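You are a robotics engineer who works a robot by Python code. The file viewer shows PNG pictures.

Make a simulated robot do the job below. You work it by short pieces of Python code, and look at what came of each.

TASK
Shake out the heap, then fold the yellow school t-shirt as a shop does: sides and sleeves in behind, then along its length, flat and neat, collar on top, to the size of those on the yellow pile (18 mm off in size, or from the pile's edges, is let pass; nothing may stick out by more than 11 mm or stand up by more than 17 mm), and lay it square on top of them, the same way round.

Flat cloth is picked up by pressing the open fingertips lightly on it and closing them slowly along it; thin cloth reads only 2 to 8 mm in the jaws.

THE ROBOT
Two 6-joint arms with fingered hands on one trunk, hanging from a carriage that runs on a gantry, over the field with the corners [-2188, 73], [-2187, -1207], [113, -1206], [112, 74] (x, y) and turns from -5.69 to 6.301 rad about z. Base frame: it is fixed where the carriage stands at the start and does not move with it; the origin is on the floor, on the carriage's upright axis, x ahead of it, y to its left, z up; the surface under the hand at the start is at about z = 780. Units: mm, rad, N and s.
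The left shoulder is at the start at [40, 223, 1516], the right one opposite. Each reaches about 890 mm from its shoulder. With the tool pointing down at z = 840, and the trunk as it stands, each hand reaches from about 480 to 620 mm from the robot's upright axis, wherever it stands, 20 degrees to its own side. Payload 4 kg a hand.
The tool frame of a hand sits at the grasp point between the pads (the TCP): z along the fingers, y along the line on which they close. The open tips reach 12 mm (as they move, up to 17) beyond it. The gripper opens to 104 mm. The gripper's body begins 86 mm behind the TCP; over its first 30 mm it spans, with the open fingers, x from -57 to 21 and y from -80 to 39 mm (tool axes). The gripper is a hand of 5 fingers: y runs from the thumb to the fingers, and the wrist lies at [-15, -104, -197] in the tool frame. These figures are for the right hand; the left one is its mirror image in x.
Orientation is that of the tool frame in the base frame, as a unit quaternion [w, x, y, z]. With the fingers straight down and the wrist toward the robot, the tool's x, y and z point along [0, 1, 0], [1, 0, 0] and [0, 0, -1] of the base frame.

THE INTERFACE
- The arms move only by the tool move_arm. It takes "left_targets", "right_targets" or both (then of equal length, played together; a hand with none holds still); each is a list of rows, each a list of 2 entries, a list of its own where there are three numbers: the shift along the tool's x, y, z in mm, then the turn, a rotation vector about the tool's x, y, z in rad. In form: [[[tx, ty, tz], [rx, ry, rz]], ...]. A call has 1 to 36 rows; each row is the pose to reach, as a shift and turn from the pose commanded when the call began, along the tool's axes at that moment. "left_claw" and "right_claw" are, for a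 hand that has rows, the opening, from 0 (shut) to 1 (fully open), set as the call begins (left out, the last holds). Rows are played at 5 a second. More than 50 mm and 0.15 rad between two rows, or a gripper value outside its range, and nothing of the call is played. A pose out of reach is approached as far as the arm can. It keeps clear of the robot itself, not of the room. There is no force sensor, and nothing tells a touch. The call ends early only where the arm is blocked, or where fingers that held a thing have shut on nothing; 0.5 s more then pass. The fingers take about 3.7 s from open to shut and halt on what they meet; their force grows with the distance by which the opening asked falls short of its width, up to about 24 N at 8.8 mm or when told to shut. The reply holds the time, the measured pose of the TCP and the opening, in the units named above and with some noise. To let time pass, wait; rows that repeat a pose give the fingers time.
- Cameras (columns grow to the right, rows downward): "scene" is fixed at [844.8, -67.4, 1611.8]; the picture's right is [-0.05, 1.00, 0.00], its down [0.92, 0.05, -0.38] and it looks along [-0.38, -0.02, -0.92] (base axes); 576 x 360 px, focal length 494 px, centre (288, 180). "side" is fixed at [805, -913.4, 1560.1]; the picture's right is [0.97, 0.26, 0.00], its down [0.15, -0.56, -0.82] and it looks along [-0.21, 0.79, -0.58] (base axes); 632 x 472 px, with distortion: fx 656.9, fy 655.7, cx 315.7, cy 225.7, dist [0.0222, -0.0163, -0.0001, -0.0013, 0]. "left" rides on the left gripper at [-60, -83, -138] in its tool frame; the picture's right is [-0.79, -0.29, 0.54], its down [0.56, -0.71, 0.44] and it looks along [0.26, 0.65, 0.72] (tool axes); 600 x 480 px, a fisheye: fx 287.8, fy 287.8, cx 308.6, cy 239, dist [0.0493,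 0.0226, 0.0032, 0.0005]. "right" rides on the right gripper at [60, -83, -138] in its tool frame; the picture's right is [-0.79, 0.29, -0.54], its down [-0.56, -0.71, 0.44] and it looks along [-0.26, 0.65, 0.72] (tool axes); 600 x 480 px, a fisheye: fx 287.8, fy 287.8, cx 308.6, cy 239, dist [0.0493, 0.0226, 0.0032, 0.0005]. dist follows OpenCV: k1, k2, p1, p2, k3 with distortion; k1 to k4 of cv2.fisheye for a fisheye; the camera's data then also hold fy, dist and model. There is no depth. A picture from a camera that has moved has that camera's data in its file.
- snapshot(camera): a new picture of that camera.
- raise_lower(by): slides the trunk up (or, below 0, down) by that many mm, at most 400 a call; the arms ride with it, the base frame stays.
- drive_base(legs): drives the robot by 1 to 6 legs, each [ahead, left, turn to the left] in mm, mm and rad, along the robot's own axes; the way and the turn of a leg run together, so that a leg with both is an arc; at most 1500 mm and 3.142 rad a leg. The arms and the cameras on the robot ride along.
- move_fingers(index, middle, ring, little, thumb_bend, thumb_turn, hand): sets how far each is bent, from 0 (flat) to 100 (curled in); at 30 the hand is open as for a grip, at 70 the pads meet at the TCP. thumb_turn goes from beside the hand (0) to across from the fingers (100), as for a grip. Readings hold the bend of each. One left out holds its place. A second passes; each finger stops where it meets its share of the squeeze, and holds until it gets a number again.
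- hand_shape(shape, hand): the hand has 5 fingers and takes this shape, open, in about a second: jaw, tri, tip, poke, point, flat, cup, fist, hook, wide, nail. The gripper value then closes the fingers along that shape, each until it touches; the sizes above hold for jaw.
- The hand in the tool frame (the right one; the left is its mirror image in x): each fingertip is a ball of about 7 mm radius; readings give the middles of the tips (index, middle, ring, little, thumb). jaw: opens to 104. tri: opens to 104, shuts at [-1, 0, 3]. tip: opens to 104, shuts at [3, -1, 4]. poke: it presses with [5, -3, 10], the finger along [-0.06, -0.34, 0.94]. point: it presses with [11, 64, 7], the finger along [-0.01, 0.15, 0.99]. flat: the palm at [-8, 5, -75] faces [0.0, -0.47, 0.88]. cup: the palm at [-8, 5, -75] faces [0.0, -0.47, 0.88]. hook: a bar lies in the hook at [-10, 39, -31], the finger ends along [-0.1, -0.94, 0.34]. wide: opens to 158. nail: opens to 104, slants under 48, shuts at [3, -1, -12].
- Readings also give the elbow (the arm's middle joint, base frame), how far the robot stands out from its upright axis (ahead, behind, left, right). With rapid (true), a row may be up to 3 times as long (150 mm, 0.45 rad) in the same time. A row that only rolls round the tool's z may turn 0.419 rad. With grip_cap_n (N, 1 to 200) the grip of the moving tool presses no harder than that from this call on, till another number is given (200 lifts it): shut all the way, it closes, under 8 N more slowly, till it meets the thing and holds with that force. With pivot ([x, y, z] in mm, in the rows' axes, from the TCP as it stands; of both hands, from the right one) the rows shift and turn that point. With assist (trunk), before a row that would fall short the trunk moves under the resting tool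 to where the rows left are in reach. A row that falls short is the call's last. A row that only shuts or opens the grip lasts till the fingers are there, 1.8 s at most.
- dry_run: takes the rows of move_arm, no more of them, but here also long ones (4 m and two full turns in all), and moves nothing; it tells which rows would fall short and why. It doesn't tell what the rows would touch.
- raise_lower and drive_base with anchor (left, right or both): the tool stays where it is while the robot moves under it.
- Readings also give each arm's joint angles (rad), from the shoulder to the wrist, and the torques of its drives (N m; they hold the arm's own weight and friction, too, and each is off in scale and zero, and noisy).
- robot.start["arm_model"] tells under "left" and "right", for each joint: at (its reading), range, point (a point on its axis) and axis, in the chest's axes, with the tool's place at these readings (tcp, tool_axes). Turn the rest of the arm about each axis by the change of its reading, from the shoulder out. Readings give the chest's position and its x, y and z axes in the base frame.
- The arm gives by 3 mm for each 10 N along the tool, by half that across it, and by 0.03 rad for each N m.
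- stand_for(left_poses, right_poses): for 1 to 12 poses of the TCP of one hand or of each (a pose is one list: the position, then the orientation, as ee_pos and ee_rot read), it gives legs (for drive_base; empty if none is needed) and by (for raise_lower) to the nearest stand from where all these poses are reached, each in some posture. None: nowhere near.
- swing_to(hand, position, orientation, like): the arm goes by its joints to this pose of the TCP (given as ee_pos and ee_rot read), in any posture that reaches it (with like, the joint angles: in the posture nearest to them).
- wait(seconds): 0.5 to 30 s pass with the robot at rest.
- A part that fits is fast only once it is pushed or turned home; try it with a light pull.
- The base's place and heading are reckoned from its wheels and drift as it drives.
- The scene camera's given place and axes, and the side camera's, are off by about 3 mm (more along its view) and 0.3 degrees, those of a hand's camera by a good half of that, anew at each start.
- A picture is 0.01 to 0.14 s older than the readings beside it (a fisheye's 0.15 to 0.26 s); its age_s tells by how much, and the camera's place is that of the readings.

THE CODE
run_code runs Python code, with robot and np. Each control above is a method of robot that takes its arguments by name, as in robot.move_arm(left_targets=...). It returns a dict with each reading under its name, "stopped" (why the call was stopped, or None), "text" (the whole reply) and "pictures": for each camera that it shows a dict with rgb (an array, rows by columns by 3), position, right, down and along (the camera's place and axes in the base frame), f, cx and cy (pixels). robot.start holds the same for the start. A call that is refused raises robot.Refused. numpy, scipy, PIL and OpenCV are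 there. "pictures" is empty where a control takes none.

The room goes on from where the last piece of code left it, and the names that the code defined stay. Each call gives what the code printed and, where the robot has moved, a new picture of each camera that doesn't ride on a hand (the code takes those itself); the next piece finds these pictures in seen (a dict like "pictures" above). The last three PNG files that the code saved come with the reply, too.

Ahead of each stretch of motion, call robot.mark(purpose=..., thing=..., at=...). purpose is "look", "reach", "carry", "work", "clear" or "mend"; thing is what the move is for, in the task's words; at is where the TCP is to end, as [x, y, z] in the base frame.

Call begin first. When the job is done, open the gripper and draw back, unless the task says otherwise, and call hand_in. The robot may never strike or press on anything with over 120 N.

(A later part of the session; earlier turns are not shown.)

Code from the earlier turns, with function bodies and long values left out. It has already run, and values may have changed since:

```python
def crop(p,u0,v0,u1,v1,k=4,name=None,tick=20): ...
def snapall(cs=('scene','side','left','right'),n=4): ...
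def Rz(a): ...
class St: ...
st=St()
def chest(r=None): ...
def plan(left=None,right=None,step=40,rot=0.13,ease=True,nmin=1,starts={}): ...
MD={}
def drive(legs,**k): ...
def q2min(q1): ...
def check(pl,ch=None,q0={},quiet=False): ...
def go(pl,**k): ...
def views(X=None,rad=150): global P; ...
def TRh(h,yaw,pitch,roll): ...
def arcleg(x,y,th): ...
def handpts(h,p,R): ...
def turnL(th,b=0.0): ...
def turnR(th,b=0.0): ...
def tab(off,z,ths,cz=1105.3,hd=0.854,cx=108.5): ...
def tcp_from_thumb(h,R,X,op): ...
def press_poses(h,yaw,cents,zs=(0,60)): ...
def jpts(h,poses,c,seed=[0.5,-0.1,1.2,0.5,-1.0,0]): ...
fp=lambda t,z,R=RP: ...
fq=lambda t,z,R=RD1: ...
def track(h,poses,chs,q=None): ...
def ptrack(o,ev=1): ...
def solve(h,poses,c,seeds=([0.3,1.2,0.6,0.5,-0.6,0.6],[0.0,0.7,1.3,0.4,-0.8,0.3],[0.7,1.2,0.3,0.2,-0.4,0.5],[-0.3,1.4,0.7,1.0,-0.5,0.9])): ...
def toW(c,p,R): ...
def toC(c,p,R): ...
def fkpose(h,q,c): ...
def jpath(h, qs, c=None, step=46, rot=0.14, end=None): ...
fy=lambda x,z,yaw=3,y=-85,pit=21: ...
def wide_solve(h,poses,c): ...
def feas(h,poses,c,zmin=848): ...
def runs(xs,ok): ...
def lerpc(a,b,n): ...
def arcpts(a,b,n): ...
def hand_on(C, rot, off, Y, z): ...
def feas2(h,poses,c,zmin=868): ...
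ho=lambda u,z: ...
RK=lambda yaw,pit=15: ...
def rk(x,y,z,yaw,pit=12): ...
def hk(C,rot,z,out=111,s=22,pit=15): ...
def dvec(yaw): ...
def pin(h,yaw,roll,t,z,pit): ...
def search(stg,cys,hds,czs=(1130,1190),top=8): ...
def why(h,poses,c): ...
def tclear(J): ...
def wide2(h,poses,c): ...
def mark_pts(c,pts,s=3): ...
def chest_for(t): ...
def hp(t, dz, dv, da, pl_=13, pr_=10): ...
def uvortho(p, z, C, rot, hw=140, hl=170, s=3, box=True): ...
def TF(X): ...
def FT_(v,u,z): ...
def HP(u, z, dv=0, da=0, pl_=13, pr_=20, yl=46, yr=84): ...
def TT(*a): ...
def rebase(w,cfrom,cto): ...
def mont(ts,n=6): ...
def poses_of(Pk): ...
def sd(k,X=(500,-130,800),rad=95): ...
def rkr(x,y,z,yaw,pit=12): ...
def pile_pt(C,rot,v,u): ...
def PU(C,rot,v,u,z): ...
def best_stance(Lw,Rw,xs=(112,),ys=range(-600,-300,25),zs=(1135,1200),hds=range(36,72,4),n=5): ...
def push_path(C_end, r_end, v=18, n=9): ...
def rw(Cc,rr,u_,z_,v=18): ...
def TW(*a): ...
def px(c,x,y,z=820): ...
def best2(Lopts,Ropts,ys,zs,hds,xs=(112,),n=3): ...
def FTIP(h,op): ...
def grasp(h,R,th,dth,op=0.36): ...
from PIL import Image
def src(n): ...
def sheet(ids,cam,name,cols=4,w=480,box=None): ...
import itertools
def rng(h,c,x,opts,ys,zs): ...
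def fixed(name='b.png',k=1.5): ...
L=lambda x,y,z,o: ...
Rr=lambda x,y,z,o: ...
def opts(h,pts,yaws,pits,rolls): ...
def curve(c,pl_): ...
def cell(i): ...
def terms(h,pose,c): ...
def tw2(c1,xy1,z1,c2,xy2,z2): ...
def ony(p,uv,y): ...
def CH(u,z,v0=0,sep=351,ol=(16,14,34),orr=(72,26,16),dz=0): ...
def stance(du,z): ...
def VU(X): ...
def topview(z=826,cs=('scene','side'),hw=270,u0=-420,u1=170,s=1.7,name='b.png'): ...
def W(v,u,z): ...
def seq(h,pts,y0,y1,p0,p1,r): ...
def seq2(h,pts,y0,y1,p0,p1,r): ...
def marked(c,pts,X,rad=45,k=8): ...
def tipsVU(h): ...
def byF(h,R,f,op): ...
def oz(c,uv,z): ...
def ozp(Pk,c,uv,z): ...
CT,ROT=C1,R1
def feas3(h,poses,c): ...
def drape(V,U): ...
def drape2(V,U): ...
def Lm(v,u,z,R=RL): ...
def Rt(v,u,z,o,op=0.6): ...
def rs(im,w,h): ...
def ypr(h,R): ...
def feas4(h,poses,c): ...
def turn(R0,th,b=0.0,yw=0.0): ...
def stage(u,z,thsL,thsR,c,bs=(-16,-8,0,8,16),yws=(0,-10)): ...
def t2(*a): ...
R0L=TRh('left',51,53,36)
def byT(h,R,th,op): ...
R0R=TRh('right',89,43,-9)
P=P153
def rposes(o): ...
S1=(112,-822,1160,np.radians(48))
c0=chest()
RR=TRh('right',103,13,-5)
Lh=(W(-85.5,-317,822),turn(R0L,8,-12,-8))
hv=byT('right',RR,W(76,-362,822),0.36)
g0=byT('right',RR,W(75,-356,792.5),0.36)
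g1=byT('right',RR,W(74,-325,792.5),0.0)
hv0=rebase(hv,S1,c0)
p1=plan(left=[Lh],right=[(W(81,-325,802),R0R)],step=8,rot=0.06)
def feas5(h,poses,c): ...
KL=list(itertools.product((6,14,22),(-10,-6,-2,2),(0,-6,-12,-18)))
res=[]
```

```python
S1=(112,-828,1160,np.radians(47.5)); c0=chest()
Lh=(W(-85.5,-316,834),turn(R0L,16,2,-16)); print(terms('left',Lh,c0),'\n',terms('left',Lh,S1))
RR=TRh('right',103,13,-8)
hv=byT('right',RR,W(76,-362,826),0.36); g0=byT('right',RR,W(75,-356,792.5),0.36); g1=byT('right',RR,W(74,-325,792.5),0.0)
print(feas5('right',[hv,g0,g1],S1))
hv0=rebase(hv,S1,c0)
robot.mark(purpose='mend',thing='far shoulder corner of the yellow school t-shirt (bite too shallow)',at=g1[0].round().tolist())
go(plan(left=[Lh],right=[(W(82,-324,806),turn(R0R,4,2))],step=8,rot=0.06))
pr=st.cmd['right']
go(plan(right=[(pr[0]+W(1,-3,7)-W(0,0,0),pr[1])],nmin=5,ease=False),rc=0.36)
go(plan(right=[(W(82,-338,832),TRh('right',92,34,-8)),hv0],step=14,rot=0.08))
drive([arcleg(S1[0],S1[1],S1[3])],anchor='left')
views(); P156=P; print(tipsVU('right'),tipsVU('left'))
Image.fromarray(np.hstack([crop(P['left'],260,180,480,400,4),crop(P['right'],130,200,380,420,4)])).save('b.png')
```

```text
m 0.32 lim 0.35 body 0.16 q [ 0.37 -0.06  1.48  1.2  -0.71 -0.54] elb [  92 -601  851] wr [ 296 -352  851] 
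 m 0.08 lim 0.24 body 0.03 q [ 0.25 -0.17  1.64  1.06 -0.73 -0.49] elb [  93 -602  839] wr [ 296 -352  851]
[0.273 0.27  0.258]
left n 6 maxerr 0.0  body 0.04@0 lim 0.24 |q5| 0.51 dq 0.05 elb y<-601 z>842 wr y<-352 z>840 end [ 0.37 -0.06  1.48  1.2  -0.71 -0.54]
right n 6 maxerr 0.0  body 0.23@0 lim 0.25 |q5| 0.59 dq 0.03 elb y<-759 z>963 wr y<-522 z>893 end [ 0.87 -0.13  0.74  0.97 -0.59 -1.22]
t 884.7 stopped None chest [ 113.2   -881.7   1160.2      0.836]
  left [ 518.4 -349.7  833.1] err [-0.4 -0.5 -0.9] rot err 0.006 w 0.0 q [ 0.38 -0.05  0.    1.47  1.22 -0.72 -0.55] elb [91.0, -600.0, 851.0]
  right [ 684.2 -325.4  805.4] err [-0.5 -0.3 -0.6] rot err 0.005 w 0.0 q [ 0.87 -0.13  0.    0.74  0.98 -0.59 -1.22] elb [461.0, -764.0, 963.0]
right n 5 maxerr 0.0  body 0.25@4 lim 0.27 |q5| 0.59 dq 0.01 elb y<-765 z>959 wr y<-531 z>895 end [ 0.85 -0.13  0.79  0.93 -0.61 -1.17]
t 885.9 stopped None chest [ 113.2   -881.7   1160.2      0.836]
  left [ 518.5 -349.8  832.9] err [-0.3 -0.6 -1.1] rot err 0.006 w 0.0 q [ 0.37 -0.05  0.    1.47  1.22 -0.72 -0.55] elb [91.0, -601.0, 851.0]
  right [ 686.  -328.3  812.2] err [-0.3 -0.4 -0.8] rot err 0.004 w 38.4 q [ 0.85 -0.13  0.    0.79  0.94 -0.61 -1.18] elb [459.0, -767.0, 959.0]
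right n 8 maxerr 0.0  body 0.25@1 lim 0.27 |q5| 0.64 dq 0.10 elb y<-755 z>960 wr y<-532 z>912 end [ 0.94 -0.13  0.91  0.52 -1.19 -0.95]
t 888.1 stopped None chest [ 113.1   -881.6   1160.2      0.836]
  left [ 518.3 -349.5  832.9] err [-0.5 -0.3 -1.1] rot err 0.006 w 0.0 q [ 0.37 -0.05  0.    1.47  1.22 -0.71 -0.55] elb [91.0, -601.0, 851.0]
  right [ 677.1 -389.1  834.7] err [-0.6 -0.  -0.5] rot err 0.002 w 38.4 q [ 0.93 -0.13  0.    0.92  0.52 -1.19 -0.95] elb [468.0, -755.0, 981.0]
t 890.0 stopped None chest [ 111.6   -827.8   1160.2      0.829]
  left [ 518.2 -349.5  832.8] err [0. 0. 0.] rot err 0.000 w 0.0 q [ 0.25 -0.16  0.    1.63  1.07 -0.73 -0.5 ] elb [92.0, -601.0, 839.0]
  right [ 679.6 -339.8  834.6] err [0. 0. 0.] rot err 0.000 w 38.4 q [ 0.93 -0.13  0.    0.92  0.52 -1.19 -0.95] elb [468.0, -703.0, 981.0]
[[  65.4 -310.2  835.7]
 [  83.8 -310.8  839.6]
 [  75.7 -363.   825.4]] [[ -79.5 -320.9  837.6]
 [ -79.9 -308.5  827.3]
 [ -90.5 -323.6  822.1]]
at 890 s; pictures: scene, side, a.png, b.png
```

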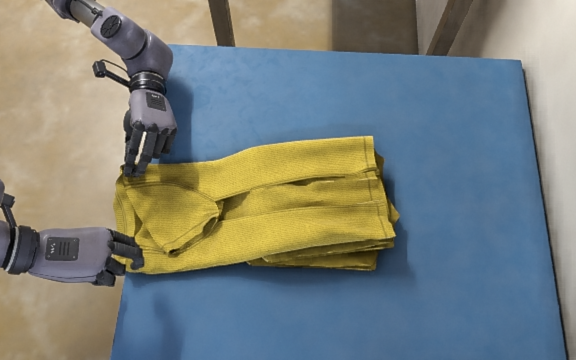

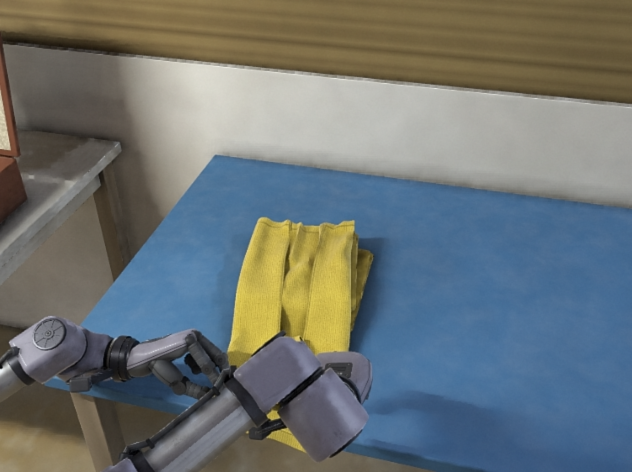

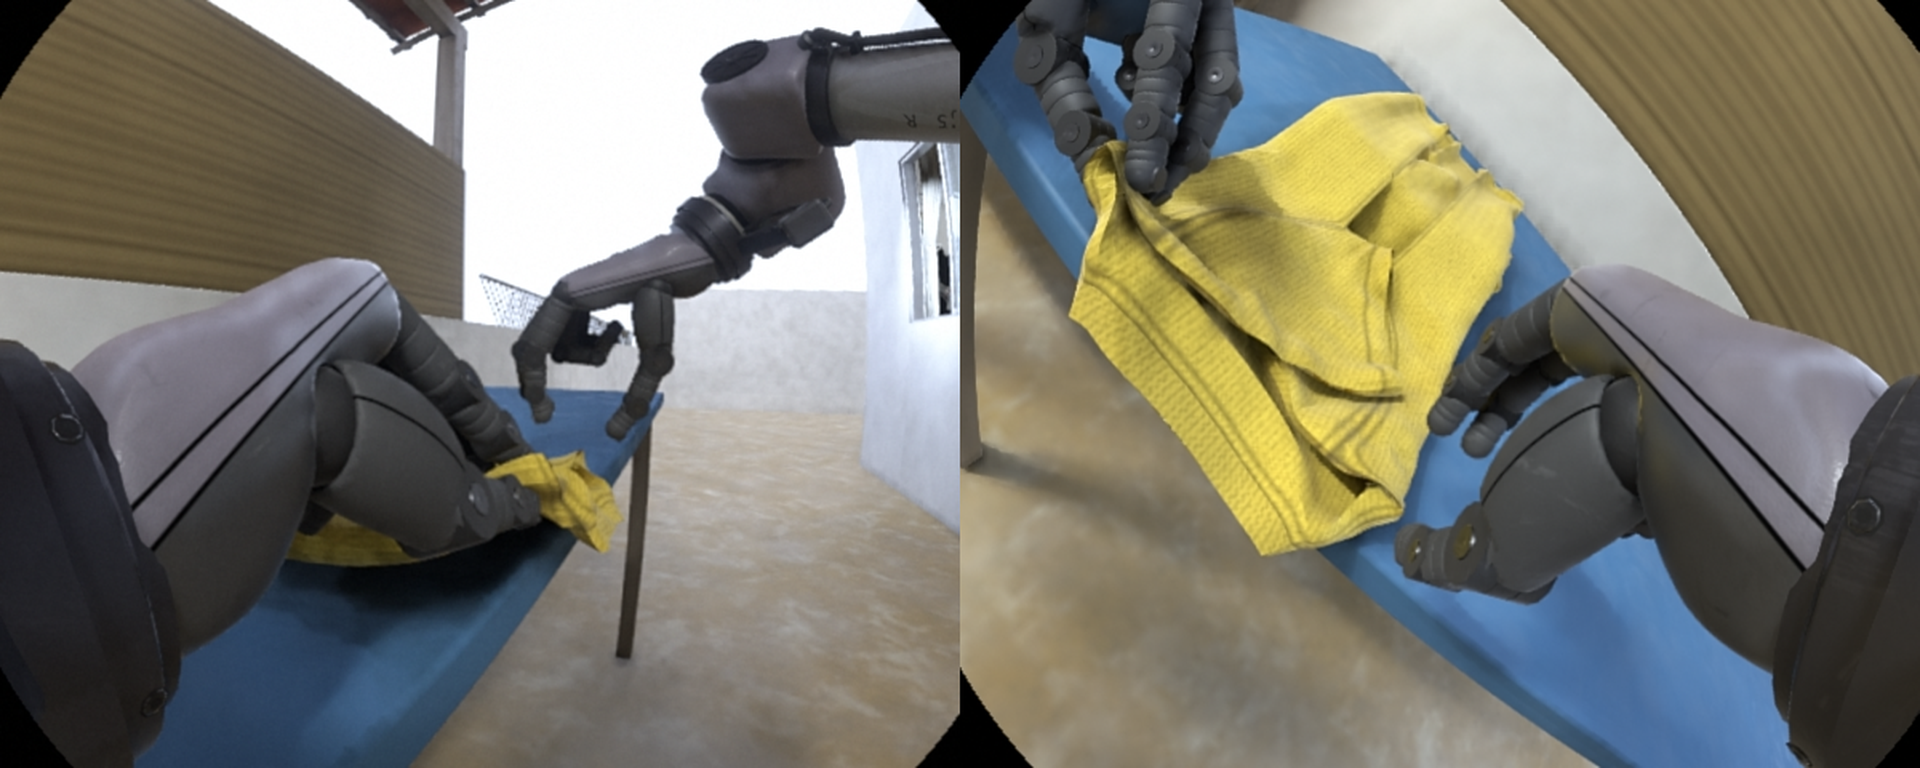

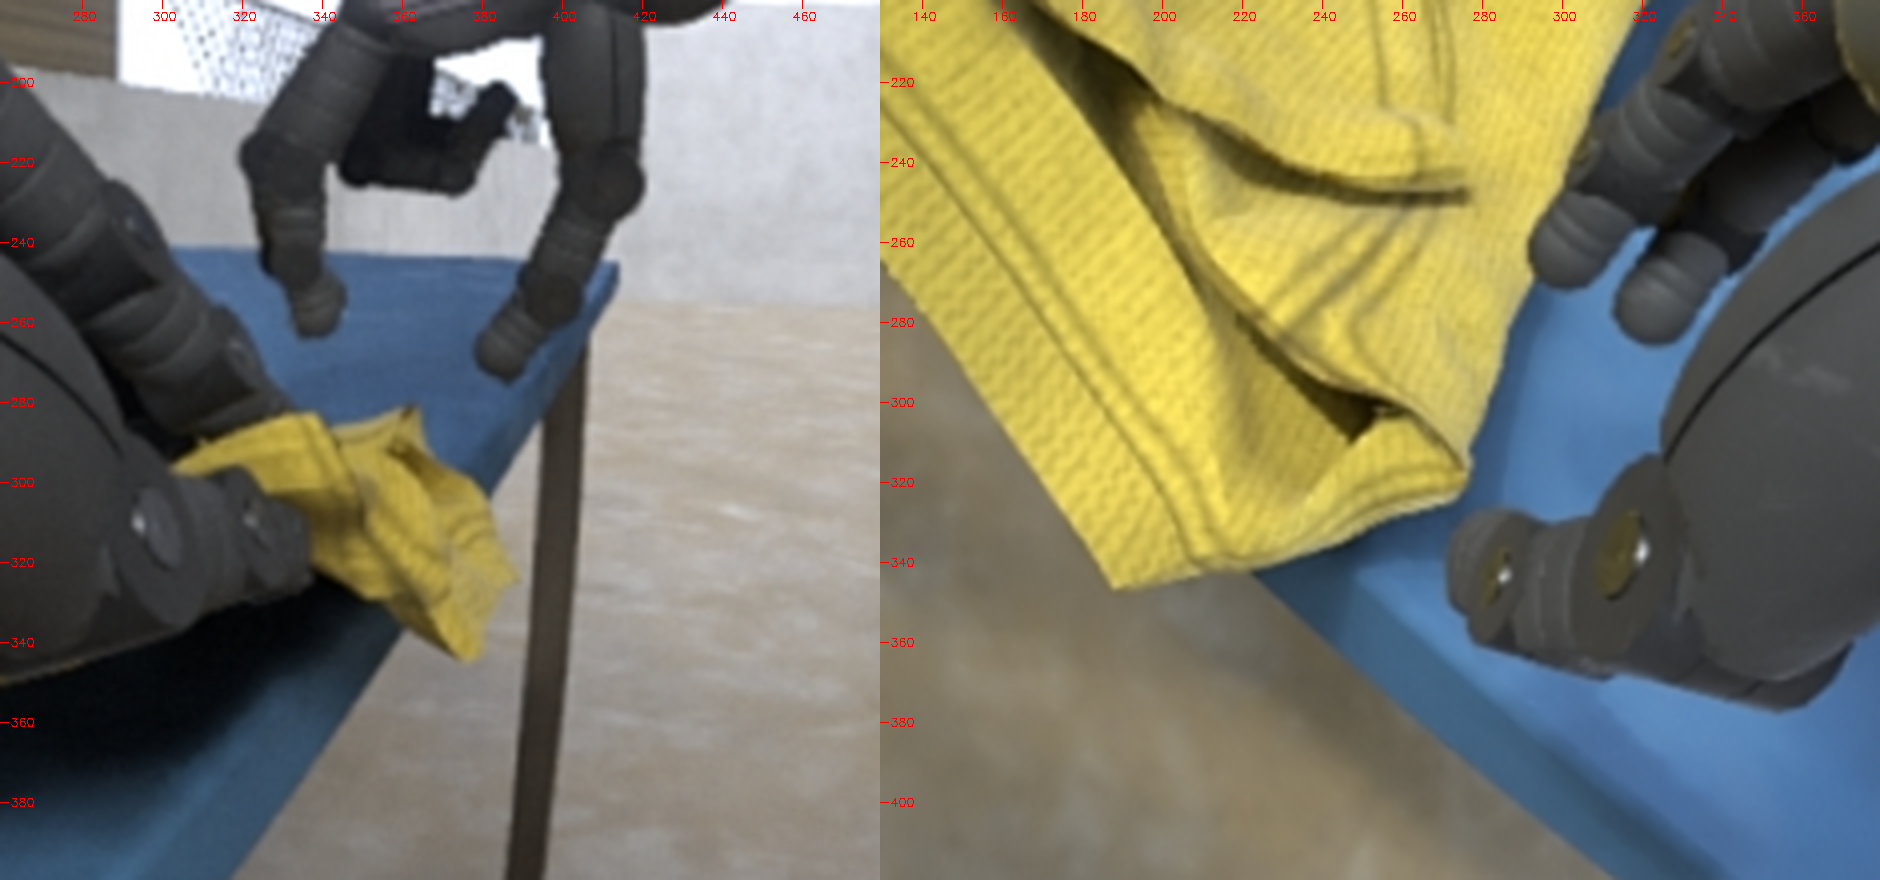

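```python
print('corner',t2((P156,'right',276,316),(P156,'left',363,282)))
print('collar base',t2((P156,'right',208,342),(P156,'left',379,304)))
print('peak',t2((P156,'right',188,346),(P156,'left',389,324)))
for z in (790,796,802):
    print(z,'crease',[oz('right',q,z).tolist() for q in [(277,310),(286,282),(298,252)]],'seam',[oz('right',q,z).tolist() for q in [(260,327),(240,336)]],'flap edge',[oz('right',q,z).tolist() for q in [(258,301),(232,288)]],'scene',[oz('scene',q,z).tolist() for q in [(133,273),(160,273),(200,269)]])
topview(lambda V,U:np.interp(U,[-260,-125],[796,832]),hw=180,s=1.8,cs=('scene','right'))
```

```text
corner (array([ 680. , -342.4,  810.2]), array([  74.1, -340.1,  810.2]), array([0.4, 0.4]))
collar base (array([ 660.1, -370.5,  789.2]), array([  49.2, -363.9,  789.2]), array([6.3, 6.3]))
peak (array([ 654.4, -378.9,  772.7]), array([  42. , -371. ,  772.7]), array([1.2, 1.2]))
790 crease [[84.8, -318.3, 790.0], [85.1, -287.9, 790.0], [87.8, -245.4, 790.0]] seam [[76.0, -340.1, 790.0], [64.5, -355.2, 790.0]] flap edge [[67.6, -322.2, 790.0], [45.9, -327.0, 790.0]] scene [[81.6, -333.3, 790.0], [88.0, -288.7, 790.0], [90.7, -222.1, 790.0]]
796 crease [[81.4, -323.5, 796.0], [81.6, -294.3, 796.0], [84.3, -253.5, 796.0]] seam [[72.9, -344.5, 796.0], [61.9, -359.0, 796.0]] flap edge [[64.9, -327.3, 796.0], [44.0, -331.9, 796.0]] scene [[83.1, -331.6, 796.0], [89.5, -287.3, 796.0], [92.2, -221.2, 796.0]]
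802 crease [[78.0, -328.8, 802.0], [78.2, -300.8, 802.0], [80.7, -261.7, 802.0]] seam [[69.8, -348.9, 802.0], [59.2, -362.8, 802.0]] flap edge [[62.1, -332.4, 802.0], [42.1, -336.8, 802.0]] scene [[84.6, -329.9, 802.0], [90.9, -285.9, 802.0], [93.6, -220.3, 802.0]]
at 890 s; pictures: b.png
```

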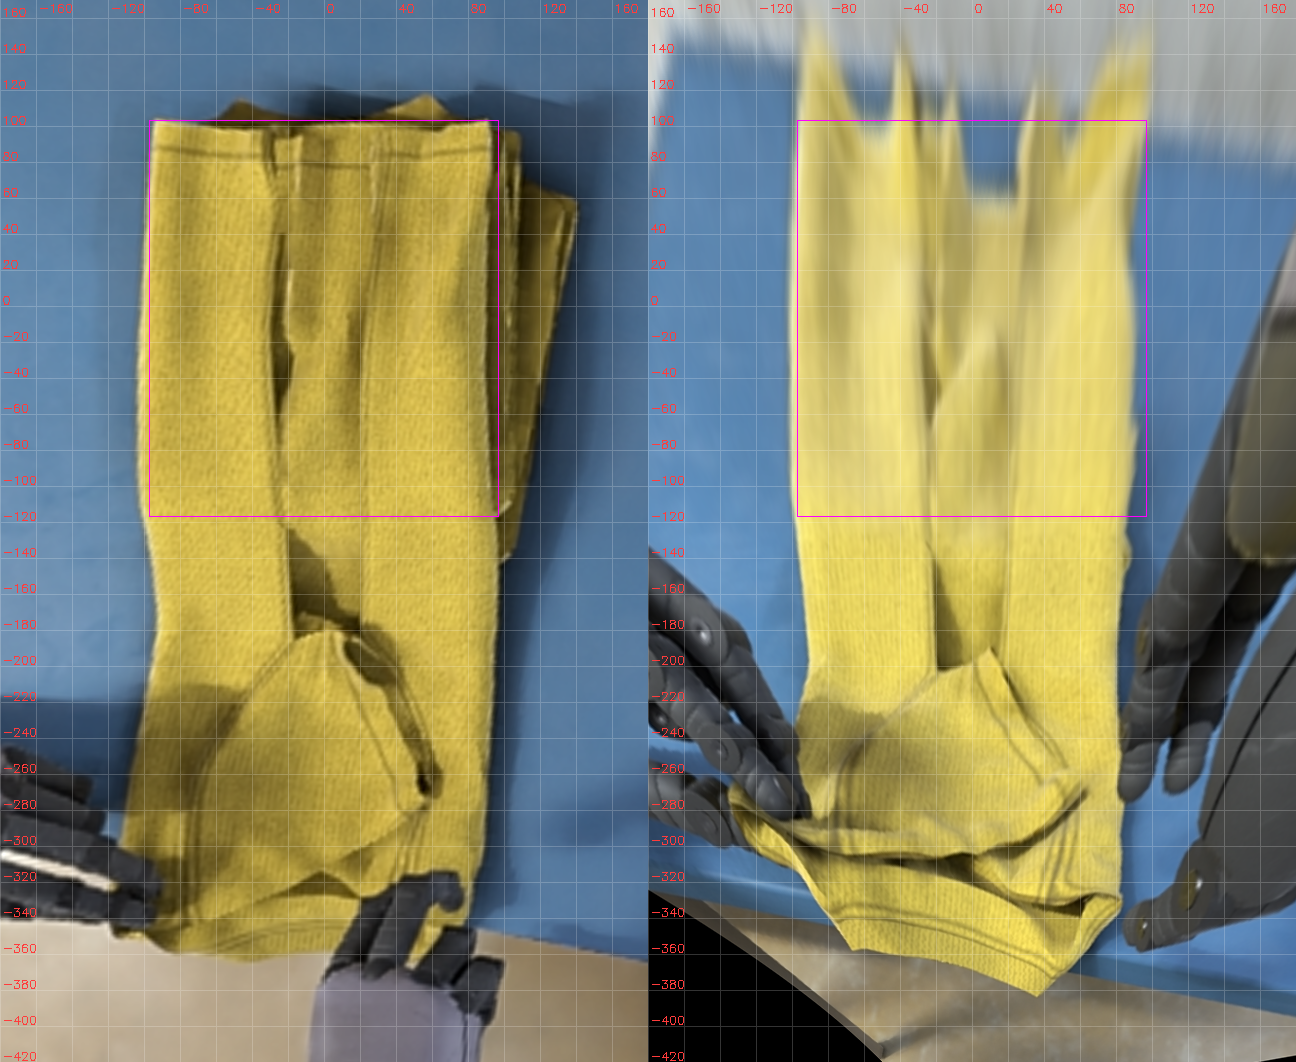

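```python
RR=TRh('right',103,13,-6)
o1=byF('right',RR,W(63,-314,804.5),0.42); c1=byF('right',RR,W(64,-321,796),0.0)
for q,op in ((o1,.42),(c1,0)): print(terms('right',q,chest())[:27],[VU(t).tolist() for t in FTIP('right',op)@q[1].T+q[0]])
robot.mark(purpose='reach',thing='far shoulder corner of the yellow school t-shirt',at=c1[0].round().tolist())
go(plan(right=[(o1[0]+[0,-1,20],RR),o1],step=8),rc=0.42)
print(tipsVU('right'))
P157=snapall(n=2)
go(plan(right=[c1],nmin=9,ease=False),rc=0.0)
print(tipsVU('right'),st.r['right_fingertips'])
r0=VU(st.cmd['right'][0])
robot.mark(purpose='work',thing='fold the yellow school t-shirt along its length',at=W(r0[0]+2,r0[1]+10,836).round().tolist())
go(plan(right=[(W(r0[0]+3,r0[1]+11,836),RR)],step=10))
views(); P158=P; print(st.r['right_fingertips'])
Image.fromarray(np.hstack([crop(P157['right'],180,210,380,410,3),crop(P['right'],180,210,380,410,3),crop(P['left'],310,230,430,350,5)])).save('b.png')
```

```text
m 0.28 lim 0.28 body 0.27 q [[53.7, -314.1, 803.4], [72.3, -313.9, 805.6], [64.0, -370.9, 792.3]]
m 0.26 lim 0.26 body 0.26 q [[54.7, -321.1, 794.9], [73.3, -320.9, 797.1], [63.5, -335.4, 793.7]]
right n 6 maxerr 0.0  body 0.26@1 lim 0.27 |q5| 1.17 dq 0.03 elb y<-706 z>969 wr y<-487 z>971 end [ 0.89 -0.12  0.9   0.55 -1.17 -0.98]
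t 891.4 stopped None chest [ 111.5   -827.2   1160.2      0.829]
  left [ 518.  -348.6  833. ] err [-0.2  0.9  0.2] rot err 0.002 w 0.0 q [ 0.25 -0.16  0.    1.63  1.07 -0.73 -0.5 ] elb [92.0, -600.0, 839.0]
  right [ 668.9 -346.6  802.9] err [-0.5  0.9  0.9] rot err 0.005 w 42.9 q [ 0.89 -0.12  0.    0.9   0.55 -1.17 -0.97] elb [464.0, -710.0, 968.0]
[[  54.2 -313.   804.8]
 [  71.8 -313.   807.4]
 [  62.5 -369.8  793.1]]
right n 9 maxerr 0.0  body 0.26@8 lim 0.26 |q5| 1.11 dq 0.01 elb y<-701 z>970 wr y<-477 z>968 end [ 0.94 -0.14  0.79  0.55 -1.11 -1.  ]
t 893.8 stopped None chest [ 111.6   -827.1   1160.2      0.829]
  left [ 518.2 -348.6  833. ] err [0.  0.9 0.2] rot err 0.002 w 0.0 q [ 0.25 -0.16  0.    1.63  1.07 -0.73 -0.5 ] elb [92.0, -600.0, 839.0]
  right [ 667.3 -332.3  799.6] err [0.4 1.1 1.1] rot err 0.005 w 0.0 q [ 0.94 -0.14  0.    0.79  0.56 -1.11 -1.  ] elb [467.0, -700.0, 984.0]
[[  58.5 -324.1  795.2]
 [  74.3 -321.2  797. ]
 [  65.3 -336.9  793.7]] [[5.4, 2.7, 4.6], [-10.5, 5.5, 5.1], [-26.3, -7.2, -54.5], [-41.4, -9.8, -61.6], [-1.1, -10.3, 3.8]]
right n 5 maxerr 0.0  body 0.25@4 lim 0.25 |q5| 1.12 dq 0.01 elb y<-691 z>985 wr y<-466 z>972 end [ 0.99 -0.15  0.8   0.53 -1.16 -0.95]
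t 895.3 stopped None chest [ 111.6   -827.2   1160.2      0.829]
  left [ 518.2 -348.7  833. ] err [0.  0.8 0.2] rot err 0.002 w 0.0 q [ 0.25 -0.16  0.    1.63  1.07 -0.73 -0.5 ] elb [92.0, -600.0, 839.0]
  right [ 667.8 -321.7  836.3] err [0.1 0.4 0.3] rot err 0.005 w 0.0 q [ 0.99 -0.15  0.    0.8   0.53 -1.16 -0.94] elb [468.0, -691.0, 999.0]
[[5.8, 4.2, 3.3], [-9.9, 3.0, 3.7], [-26.6, -4.1, -65.3], [-42.7, -8.0, -71.2], [-0.6, -7.8, 4.0]]
at 895 s; pictures: scene, side, a.png, b.png
```

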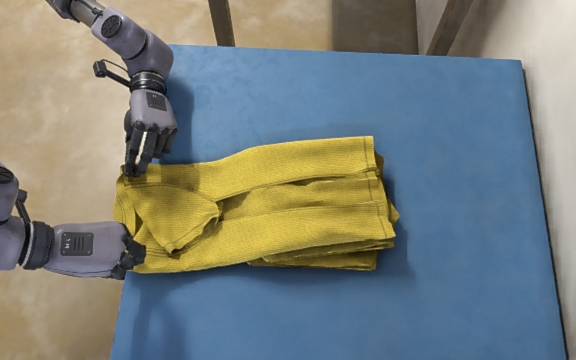

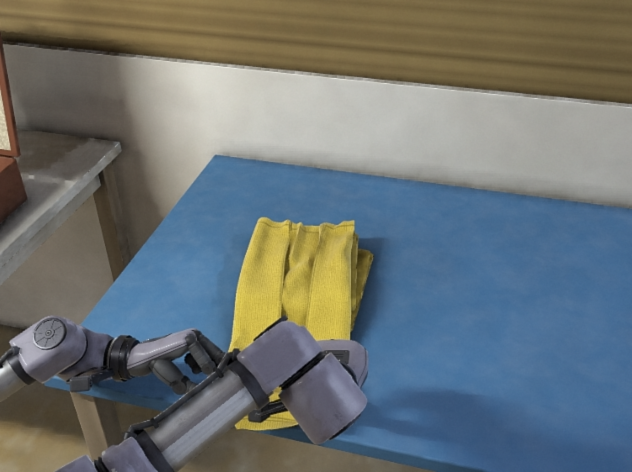

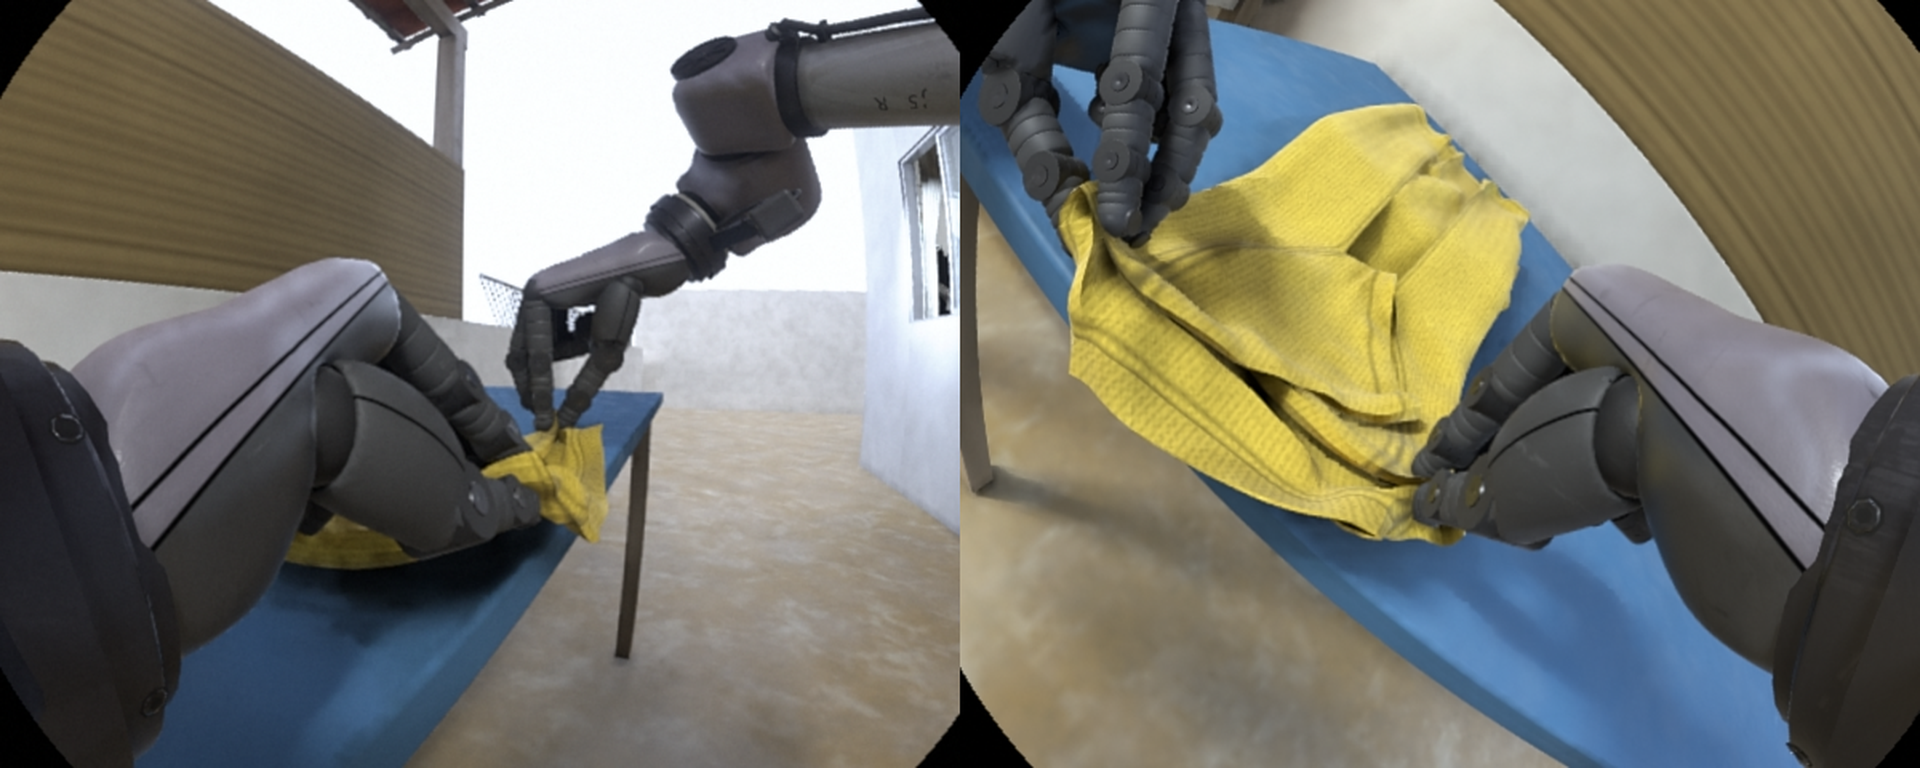

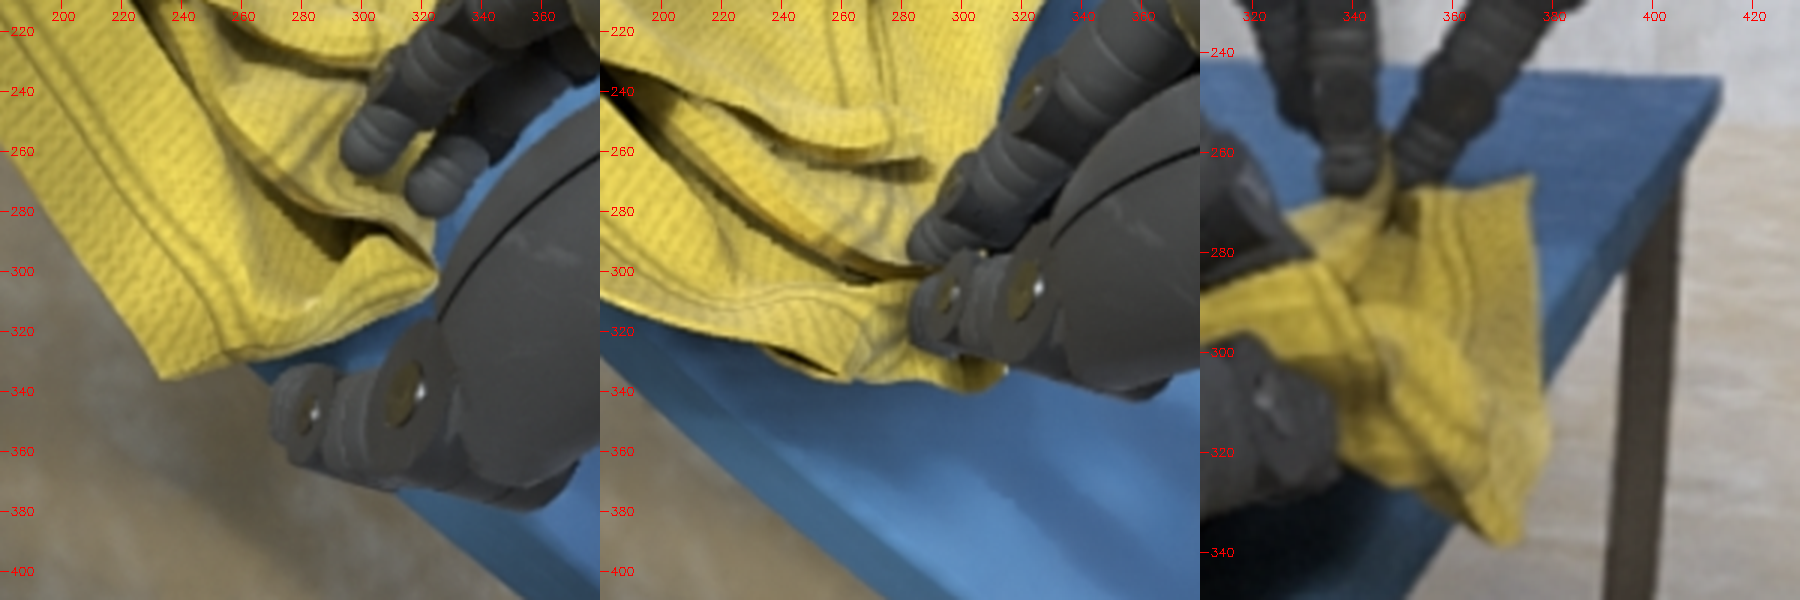

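```python
KL=list(itertools.product((44,54,64),(-8,0,8),(-4,-12,-20))); KR=list(itertools.product((86,94,102),(4,12,20),(-8,0,8)))
def Lp(u,z,k,v=-82): return (W(v,u,z),turn(R0L,*k))
def Rp(u,z,k,v=74): return (W(v,u,z),TRh('right',*k))
res=[]
for hd,y,z in itertools.product((48,52,56,60),(-590,-560,-530,-500,-470),(1160,1220)):
    c=(112,y,z,np.radians(hd))
    out=[]
    for (u,zz) in ((12,908),(76,853),(128,856)):
        ml=feas5('left',[Lp(u,zz,k) for k in KL],c); mr=feas5('right',[Rp(u,zz,k) for k in KR],c)
        out.append((round(float(ml.max()),2),KL[ml.argmax()],round(float(mr.max()),2),KR[mr.argmax()]))
    res.append((min(min(o[0],o[2]) for o in out),hd,y,z,out))
res.sort(key=lambda r:-r[0])
for r_ in res[:8]: print(r_)
for k in [(54,0,-12),(54,8,-12),(64,0,-12),(54,-8,-12),(54,0,-20),(44,0,-12)]:
    R=turn(R0L,*k); F=Rz(-np.radians(ROT))@R; print(k,ypr('left',R),'y',F[:,1].round(2),'z',F[:,2].round(2),'low',(handpts('left',np.zeros(3),R)[:,2].min()).round())
```

```text
(0.23, 60, -530, 1220, [(0.23, (44, -8, -20), 0.48, (102, 20, 8)), (0.34, (44, 0, -20), 0.37, (94, 20, 8)), (0.38, (64, 8, -20), 0.23, (86, 20, 0))])
(0.19, 56, -500, 1220, [(0.19, (44, -8, -20), 0.43, (102, 20, 8)), (0.37, (44, 0, -20), 0.34, (102, 20, 8)), (0.45, (54, 0, -20), 0.24, (86, 20, 8))])
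(0.18, 52, -470, 1220, [(0.2, (44, -8, -20), 0.38, (102, 20, 8)), (0.4, (44, 0, -20), 0.31, (102, 20, 8)), (0.49, (54, 0, -20), 0.18, (86, 20, 8))])
(0.16, 52, -500, 1160, [(0.31, (44, -8, -20), 0.34, (102, 20, 8)), (0.43, (64, 0, -20), 0.28, (102, 20, 8)), (0.52, (44, 0, -20), 0.16, (86, 20, 8))])
(0.16, 56, -530, 1160, [(0.29, (44, -8, -20), 0.39, (102, 20, 8)), (0.39, (64, 0, -20), 0.29, (94, 20, 8)), (0.47, (44, 0, -20), 0.16, (86, 20, 0))])
(0.15, 48, -470, 1160, [(0.33, (44, -8, -20), 0.29, (102, 20, 8)), (0.46, (64, 0, -20), 0.23, (102, 20, 8)), (0.49, (64, 8, -20), 0.15, (94, 20, 8))])
(0.12, 48, -470, 1220, [(0.36, (44, -8, -20), 0.3, (102, 20, 8)), (0.44, (64, 8, -20), 0.2, (94, 20, 8)), (0.48, (64, 8, -20), 0.12, (94, 20, 0))])
(0.12, 52, -500, 1220, [(0.34, (44, -8, -20), 0.35, (102, 20, 8)), (0.44, (44, 0, -20), 0.25, (94, 20, 8)), (0.49, (64, 8, -20), 0.12, (94, 20, -8))])
(54, 0, -12) [61.  9. 75.] y [0.63 0.76 0.16] z [ 0.77 -0.59 -0.26] low -29.0
(54, 8, -12) [61.  9. 67.] y [0.63 0.76 0.16] z [ 0.75 -0.54 -0.39] low -20.0
(64, 0, -12) [62.  0. 80.] y [0.64 0.77 0.  ] z [ 0.76 -0.62 -0.18] low -39.0
(54, -8, -12) [61.  9. 83.] y [0.63 0.76 0.16] z [ 0.77 -0.62 -0.12] low -44.0
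(54, 0, -20) [53.  9. 75.] y [0.73 0.66 0.16] z [ 0.68 -0.69 -0.26] low -29.0
(44, 0, -12) [60. 18. 70.] y [0.62 0.72 0.31] z [ 0.78 -0.54 -0.33] low -22.0
at 895 s; pictures: none, as the robot has not moved
```

```python
res=[]
KL2=list(itertools.product((40,48),(4,10,16),(0,-5,-10)))
for hd,x,y,z in itertools.product((44,48,52,56),(112,85),(-560,-535,-510,-485,-460),(1130,1170,1210)):
    c=(x,y,z,np.radians(hd))
    mr=feas5('right',[Rp(74,853,k) for k in KR],c)
    if mr.max()<0.12: continue
    ml=feas5('left',[Lp(79,853,k) for k in KL2],c)
    ok=[(k[1]+k[2],k,round(float(m),2)) for k,m in zip(KL2,ml) if m>0.1]
    if not ok: continue
    m0=feas5('left',[Lp(15,908,k) for k in KL],c).max()
    okr=[(k,round(float(m),2)) for k,m in zip(KR,mr) if m>0.12 and k[1]<=12]
    res.append((max(ok)[0],hd,x,y,z,sorted(ok,reverse=True)[:2],round(float(m0),2),okr[-3:]))
res.sort(key=lambda r:-r[0])
for r_ in res[:14]: print(r_)
```

```text
(16, 52, 112, -560, 1130, [(16, (48, 16, 0), 0.19), (16, (40, 16, 0), 0.11)], 0.43, [])
(16, 52, 112, -560, 1170, [(16, (48, 16, 0), 0.21), (16, (40, 16, 0), 0.13)], 0.44, [])
(11, 44, 112, -485, 1170, [(11, (48, 16, -5), 0.28), (11, (40, 16, -5), 0.2)], 0.43, [])
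(11, 44, 112, -460, 1210, [(11, (48, 16, -5), 0.12), (6, (48, 16, -10), 0.32)], 0.37, [((94, 12, 8), 0.12)])
(11, 44, 85, -485, 1170, [(11, (48, 16, -5), 0.12), (6, (48, 16, -10), 0.3)], 0.4, [])
(11, 44, 85, -485, 1210, [(11, (48, 16, -5), 0.17), (10, (48, 10, 0), 0.13)], 0.38, [])
(11, 48, 112, -510, 1130, [(11, (48, 16, -5), 0.19), (10, (48, 10, 0), 0.12)], 0.42, [])
(11, 48, 112, -510, 1170, [(11, (48, 16, -5), 0.21), (11, (40, 16, -5), 0.14)], 0.43, [])
(11, 48, 112, -510, 1210, [(11, (48, 16, -5), 0.25), (11, (40, 16, -5), 0.19)], 0.45, [])
(11, 48, 85, -510, 1210, [(11, (48, 16, -5), 0.13), (6, (48, 16, -10), 0.3)], 0.39, [])
(11, 52, 112, -535, 1130, [(11, (48, 16, -5), 0.17), (10, (48, 10, 0), 0.1)], 0.38, [((86, 12, 8), 0.17), ((94, 12, 0), 0.15), ((102, 12, -8), 0.14)])
(11, 52, 112, -535, 1170, [(11, (48, 16, -5), 0.19), (11, (40, 16, -5), 0.12)], 0.39, [((86, 12, 0), 0.12), ((102, 12, -8), 0.15)])
(11, 52, 112, -535, 1210, [(11, (48, 16, -5), 0.23), (11, (40, 16, -5), 0.16)], 0.41, [])
(11, 52, 85, -560, 1130, [(11, (48, 16, -5), 0.25), (11, (40, 16, -5), 0.2)], 0.37, [])
at 895 s; pictures: none, as the robot has not moved
```

```python
c0=chest()
for hd,y,x in [(52,-545,100),(54,-555,112),(54,-545,112),(55,-560,112),(56,-565,112),(56,-555,112),(57,-570,112)]:
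    S=(x,y,1160,np.radians(hd))
    mL=Lp(24,905,(36,4,-8),v=-84); mR=Rp(27,905,(104,17,-2),v=71)
    lL=rebase(mL,S,c0); lR=rebase(mR,S,c0)
    eL=Lp(79,853,(48,12,-8)); 
    er=[(k,round(float(m),2)) for k,m in zip([(94,12,0),(100,12,-4),(94,8,0),(88,8,0),(96,16,4)],feas5('right',[Rp(74,853,k) for k in [(94,12,0),(100,12,-4),(94,8,0),(88,8,0),(96,16,4)]],S))]
    print((hd,y,x),'lift',VU(lL[0]),VU(lR[0]),'mid',feas5('left',[mL],S).round(2),feas5('right',[mR],S).round(2),'endL',feas5('left',[eL],S).round(2),er)
```

```text
(52, -545, 100) lift [ -92.3 -292.   905.2] [  62.4 -301.1  905.2] mid [0.] [0.24] endL [0.31] [((94, 12, 0), -1.0), ((100, 12, -4), -1.0), ((94, 8, 0), -1.0), ((88, 8, 0), -1.0), ((96, 16, 4), -1.0)]
(54, -555, 112) lift [ -86.6 -296.   905.2] [  67.8 -310.5  905.2] mid [0.03] [0.25] endL [0.31] [((94, 12, 0), -1.0), ((100, 12, -4), -1.0), ((94, 8, 0), -1.0), ((88, 8, 0), -1.0), ((96, 16, 4), -1.0)]
(54, -545, 112) lift [ -89.6 -305.5  905.2] [  64.8 -320.1  905.2] mid [-0.05] [0.26] endL [0.29] [((94, 12, 0), 0.13), ((100, 12, -4), 0.1), ((94, 8, 0), -1.0), ((88, 8, 0), 0.02), ((96, 16, 4), -0.01)]
(55, -560, 112) lift [ -77.9 -299.8  905.2] [  76.2 -317.1  905.2] mid [0.02] [0.27] endL [0.3] [((94, 12, 0), -1.0), ((100, 12, -4), -1.0), ((94, 8, 0), -1.0), ((88, 8, 0), -1.0), ((96, 16, 4), -1.0)]
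(56, -565, 112) lift [ -69.2 -303.9  905.2] [  84.6 -323.8  905.2] mid [0.01] [0.28] endL [0.29] [((94, 12, 0), -1.0), ((100, 12, -4), -1.0), ((94, 8, 0), -1.0), ((88, 8, 0), -1.0), ((96, 16, 4), -1.0)]
(56, -555, 112) lift [ -72.5 -313.3  905.2] [  81.2 -333.3  905.2] mid [-0.07] [0.29] endL [0.27] [((94, 12, 0), 0.1), ((100, 12, -4), 0.06), ((94, 8, 0), -1.0), ((88, 8, 0), -0.07), ((96, 16, 4), -1.0)]
(57, -570, 112) lift [ -60.4 -308.1  905.2] [  92.9 -330.7  905.2] mid [0.] [0.3] endL [0.28] [((94, 12, 0), -1.0), ((100, 12, -4), -1.0), ((94, 8, 0), -1.0), ((88, 8, 0), -1.0), ((96, 16, 4), -1.0)]
at 895 s; pictures: none, as the robot has not moved
```

```python
S2=(106,-552,1160,np.radians(52)); S3=(112,-518,1160,np.radians(52))
mL=Lp(22,905,(38,-2,-14),v=-83); mR=Rp(24,905,(106,18,-3),v=72)
lL=rebase(mL,S2,c0); lR=rebase(mR,S2,c0); print(VU(lL[0]),VU(lR[0]),ypr('left',lL[1]),ypr('right',lR[1]))
print('S1',terms('left',lL,c0),'\n  ',terms('right',lR,c0))
print('S3',terms('left',mL,S3),'\n  ',terms('right',mR,S3))
for k in [(48,12,-8),(48,12,-12)]: print('endL',terms('left',Lp(79,853,k),S3))
for k in [(96,10,0),(98,8,-2),(94,6,0),(100,12,0)]: print('endR',k,terms('right',Rp(74,853,k),S3))
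l0=VU(st.cmd['left'][0]); r0=VU(st.cmd['right'][0]); l1=VU(lL[0]); r1=VU(lR[0])
pl=plan(left=[(W(l0[0]-1,l0[1]+6,872),turn(R0L,27,0,-17)),(np.array([lL[0][0],lL[0][1],905]),lL[1])],right=[(W(r0[0],r0[1]+3,872),TRh('right',102,15,-5)),(np.array([lR[0][0],lR[0][1],905]),lR[1])],step=12,rot=0.06); print(check(pl))
```

```text
[ -95.4 -285.7  905.2] [  59.3 -295.9  905.2] [52. 23. 69.] [101.  18.  -3.]
S1 m 0.30 lim 0.34 body 0.15 q [ 0.36 -0.06  1.69  1.02 -0.89  0.13] elb [  91 -551  850] wr [ 281 -300  917] 
   m 0.24 lim 0.24 body 0.24 q [ 1.04 -0.16  0.88  0.58 -1.22 -0.84] elb [ 471 -683 1016] wr [ 694 -458 1061]
S3 m 0.13 lim 0.28 body 0.07 q [ 0.28 -0.13  1.81  0.95 -0.93  0.15] elb [  70 -279  840] wr [233 -13 917] 
   m 0.25 lim 0.25 body 0.25 q [ 0.91 -0.15  1.15  0.56 -1.35 -0.78] elb [ 449 -365  976] wr [ 657 -138 1061]
endL m 0.23 lim 0.28 body 0.08 q [ 0.32 -0.12  1.69  0.64 -0.89  0.34] elb [  79 -268  846] wr [233   5 910]
endL m 0.27 lim 0.32 body 0.13 q [ 0.35 -0.08  1.66  0.74 -0.93  0.29] elb [  73 -252  848] wr [231  20 910]
endR (96, 10, 0) m 0.17 lim 0.17 body 0.16 q [ 1.11 -0.24  0.61  0.37 -1.05 -0.67] elb [ 442 -328 1038] wr [ 630  -71 1029]
endR (98, 8, -2) m 0.16 lim 0.16 body 0.16 q [ 1.15 -0.24  0.55  0.34 -1.04 -0.7 ] elb [ 442 -323 1050] wr [ 627  -65 1034]
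endR (94, 6, 0) m 0.15 lim 0.15 body 0.15 q [ 1.18 -0.25  0.47  0.31 -1.02 -0.6 ] elb [ 442 -319 1062] wr [ 625  -59 1038]
endR (100, 12, 0) m 0.19 lim 0.19 body 0.19 q [ 1.12 -0.21  0.59  0.47 -1.05 -0.77] elb [ 450 -330 1042] wr [ 641  -74 1024]
left n 9 maxerr 0.0  body 0.03@0 lim 0.24 |q5| 0.74 dq 0.09 elb y<-551 z>839 wr y<-300 z>854 end [ 0.36 -0.06  1.69  1.02 -0.89  0.13]
right n 9 maxerr 0.0  body 0.24@8 lim 0.24 |q5| 1.17 dq 0.03 elb y<-683 z>999 wr y<-458 z>1009 end [ 1.04 -0.16  0.88  0.58 -1.22 -0.84]
True
at 895 s; pictures: none, as the robot has not moved
```

```python
robot.mark(purpose='work',thing='fold the yellow school t-shirt along its length',at=W(74,74,853).round().tolist())
go(pl)
P159=snapall(n=1); fl,fr=st.r['left_fingertips'],st.r['right_fingertips']; print(fl,fr)
leg=np.array(arcleg(S2[0],S2[1],S2[3]))
drive([(leg*0.55).tolist()])
views(); P160=P; print(st.r['left_fingertips'],st.r['right_fingertips'],VU(st.cmd['left'][0]),VU(st.cmd['right'][0]))
Image.fromarray(np.hstack([P159['left']['rgb'],P159['right']['rgb']])).save('c.png')
```

```text
left n 9 maxerr 0.0  body 0.03@0 lim 0.24 |q5| 0.74 dq 0.09 elb y<-551 z>839 wr y<-300 z>854 end [ 0.36 -0.06  1.69  1.02 -0.89  0.13]
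right n 9 maxerr 0.0  body 0.24@8 lim 0.24 |q5| 1.17 dq 0.03 elb y<-683 z>999 wr y<-458 z>1009 end [ 1.04 -0.16  0.88  0.58 -1.22 -0.84]
t 897.6 stopped None chest [ 111.5   -827.2   1160.2      0.829]
  left [ 503.  -320.3  905.2] err [-0.3  1.   0.2] rot err 0.005 w 0.0 q [ 0.36 -0.06  0.    1.69  1.03 -0.89  0.13] elb [90.0, -550.0, 850.0]
  right [ 657.  -300.8  905.3] err [-0.   1.   0.3] rot err 0.004 w 0.0 q [ 1.05 -0.16  0.    0.87  0.57 -1.22 -0.84] elb [471.0, -682.0, 1018.0]
[[-6.4, 5.1, 4.7], [9.7, 3.5, 4.7], [26.5, -4.0, -66.1], [43.7, -6.9, -70.4], [1.5, -12.5, 3.9]] [[5.8, 4.2, 3.3], [-9.9, 3.0, 3.7], [-26.6, -4.1, -65.3], [-43.4, -7.0, -71.1], [-0.6, -7.8, 4.0]]
t 899.4 stopped None chest [ 111.6   -675.4   1160.2      0.872]
  left [ 481.  -152.2  905.6] err [0. 0. 0.] rot err 0.000 w 0.0 q [ 0.36 -0.06  0.    1.69  1.03 -0.89  0.12] elb [79.0, -400.1, 850.0]
  right [ 634.  -126.1  906.1] err [0. 0. 0.] rot err 0.000 w 0.0 q [ 1.04 -0.16  0.    0.88  0.58 -1.22 -0.84] elb [464.0, -516.0, 1016.0]
[[-6.4, 5.1, 4.7], [9.7, 3.5, 4.7], [26.5, -4.0, -66.1], [43.7, -6.9, -70.4], [1.5, -12.5, 3.9]] [[5.8, 4.2, 3.3], [-9.9, 3.0, 3.7], [-26.6, -4.1, -65.3], [-43.4, -7.0, -71.1], [-0.6, -7.8, 4.0]] [ -85.  -115.4  905.6] [  70.2 -119.   906.1]
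at 899 s; pictures: scene, side, a.png, c.png
```

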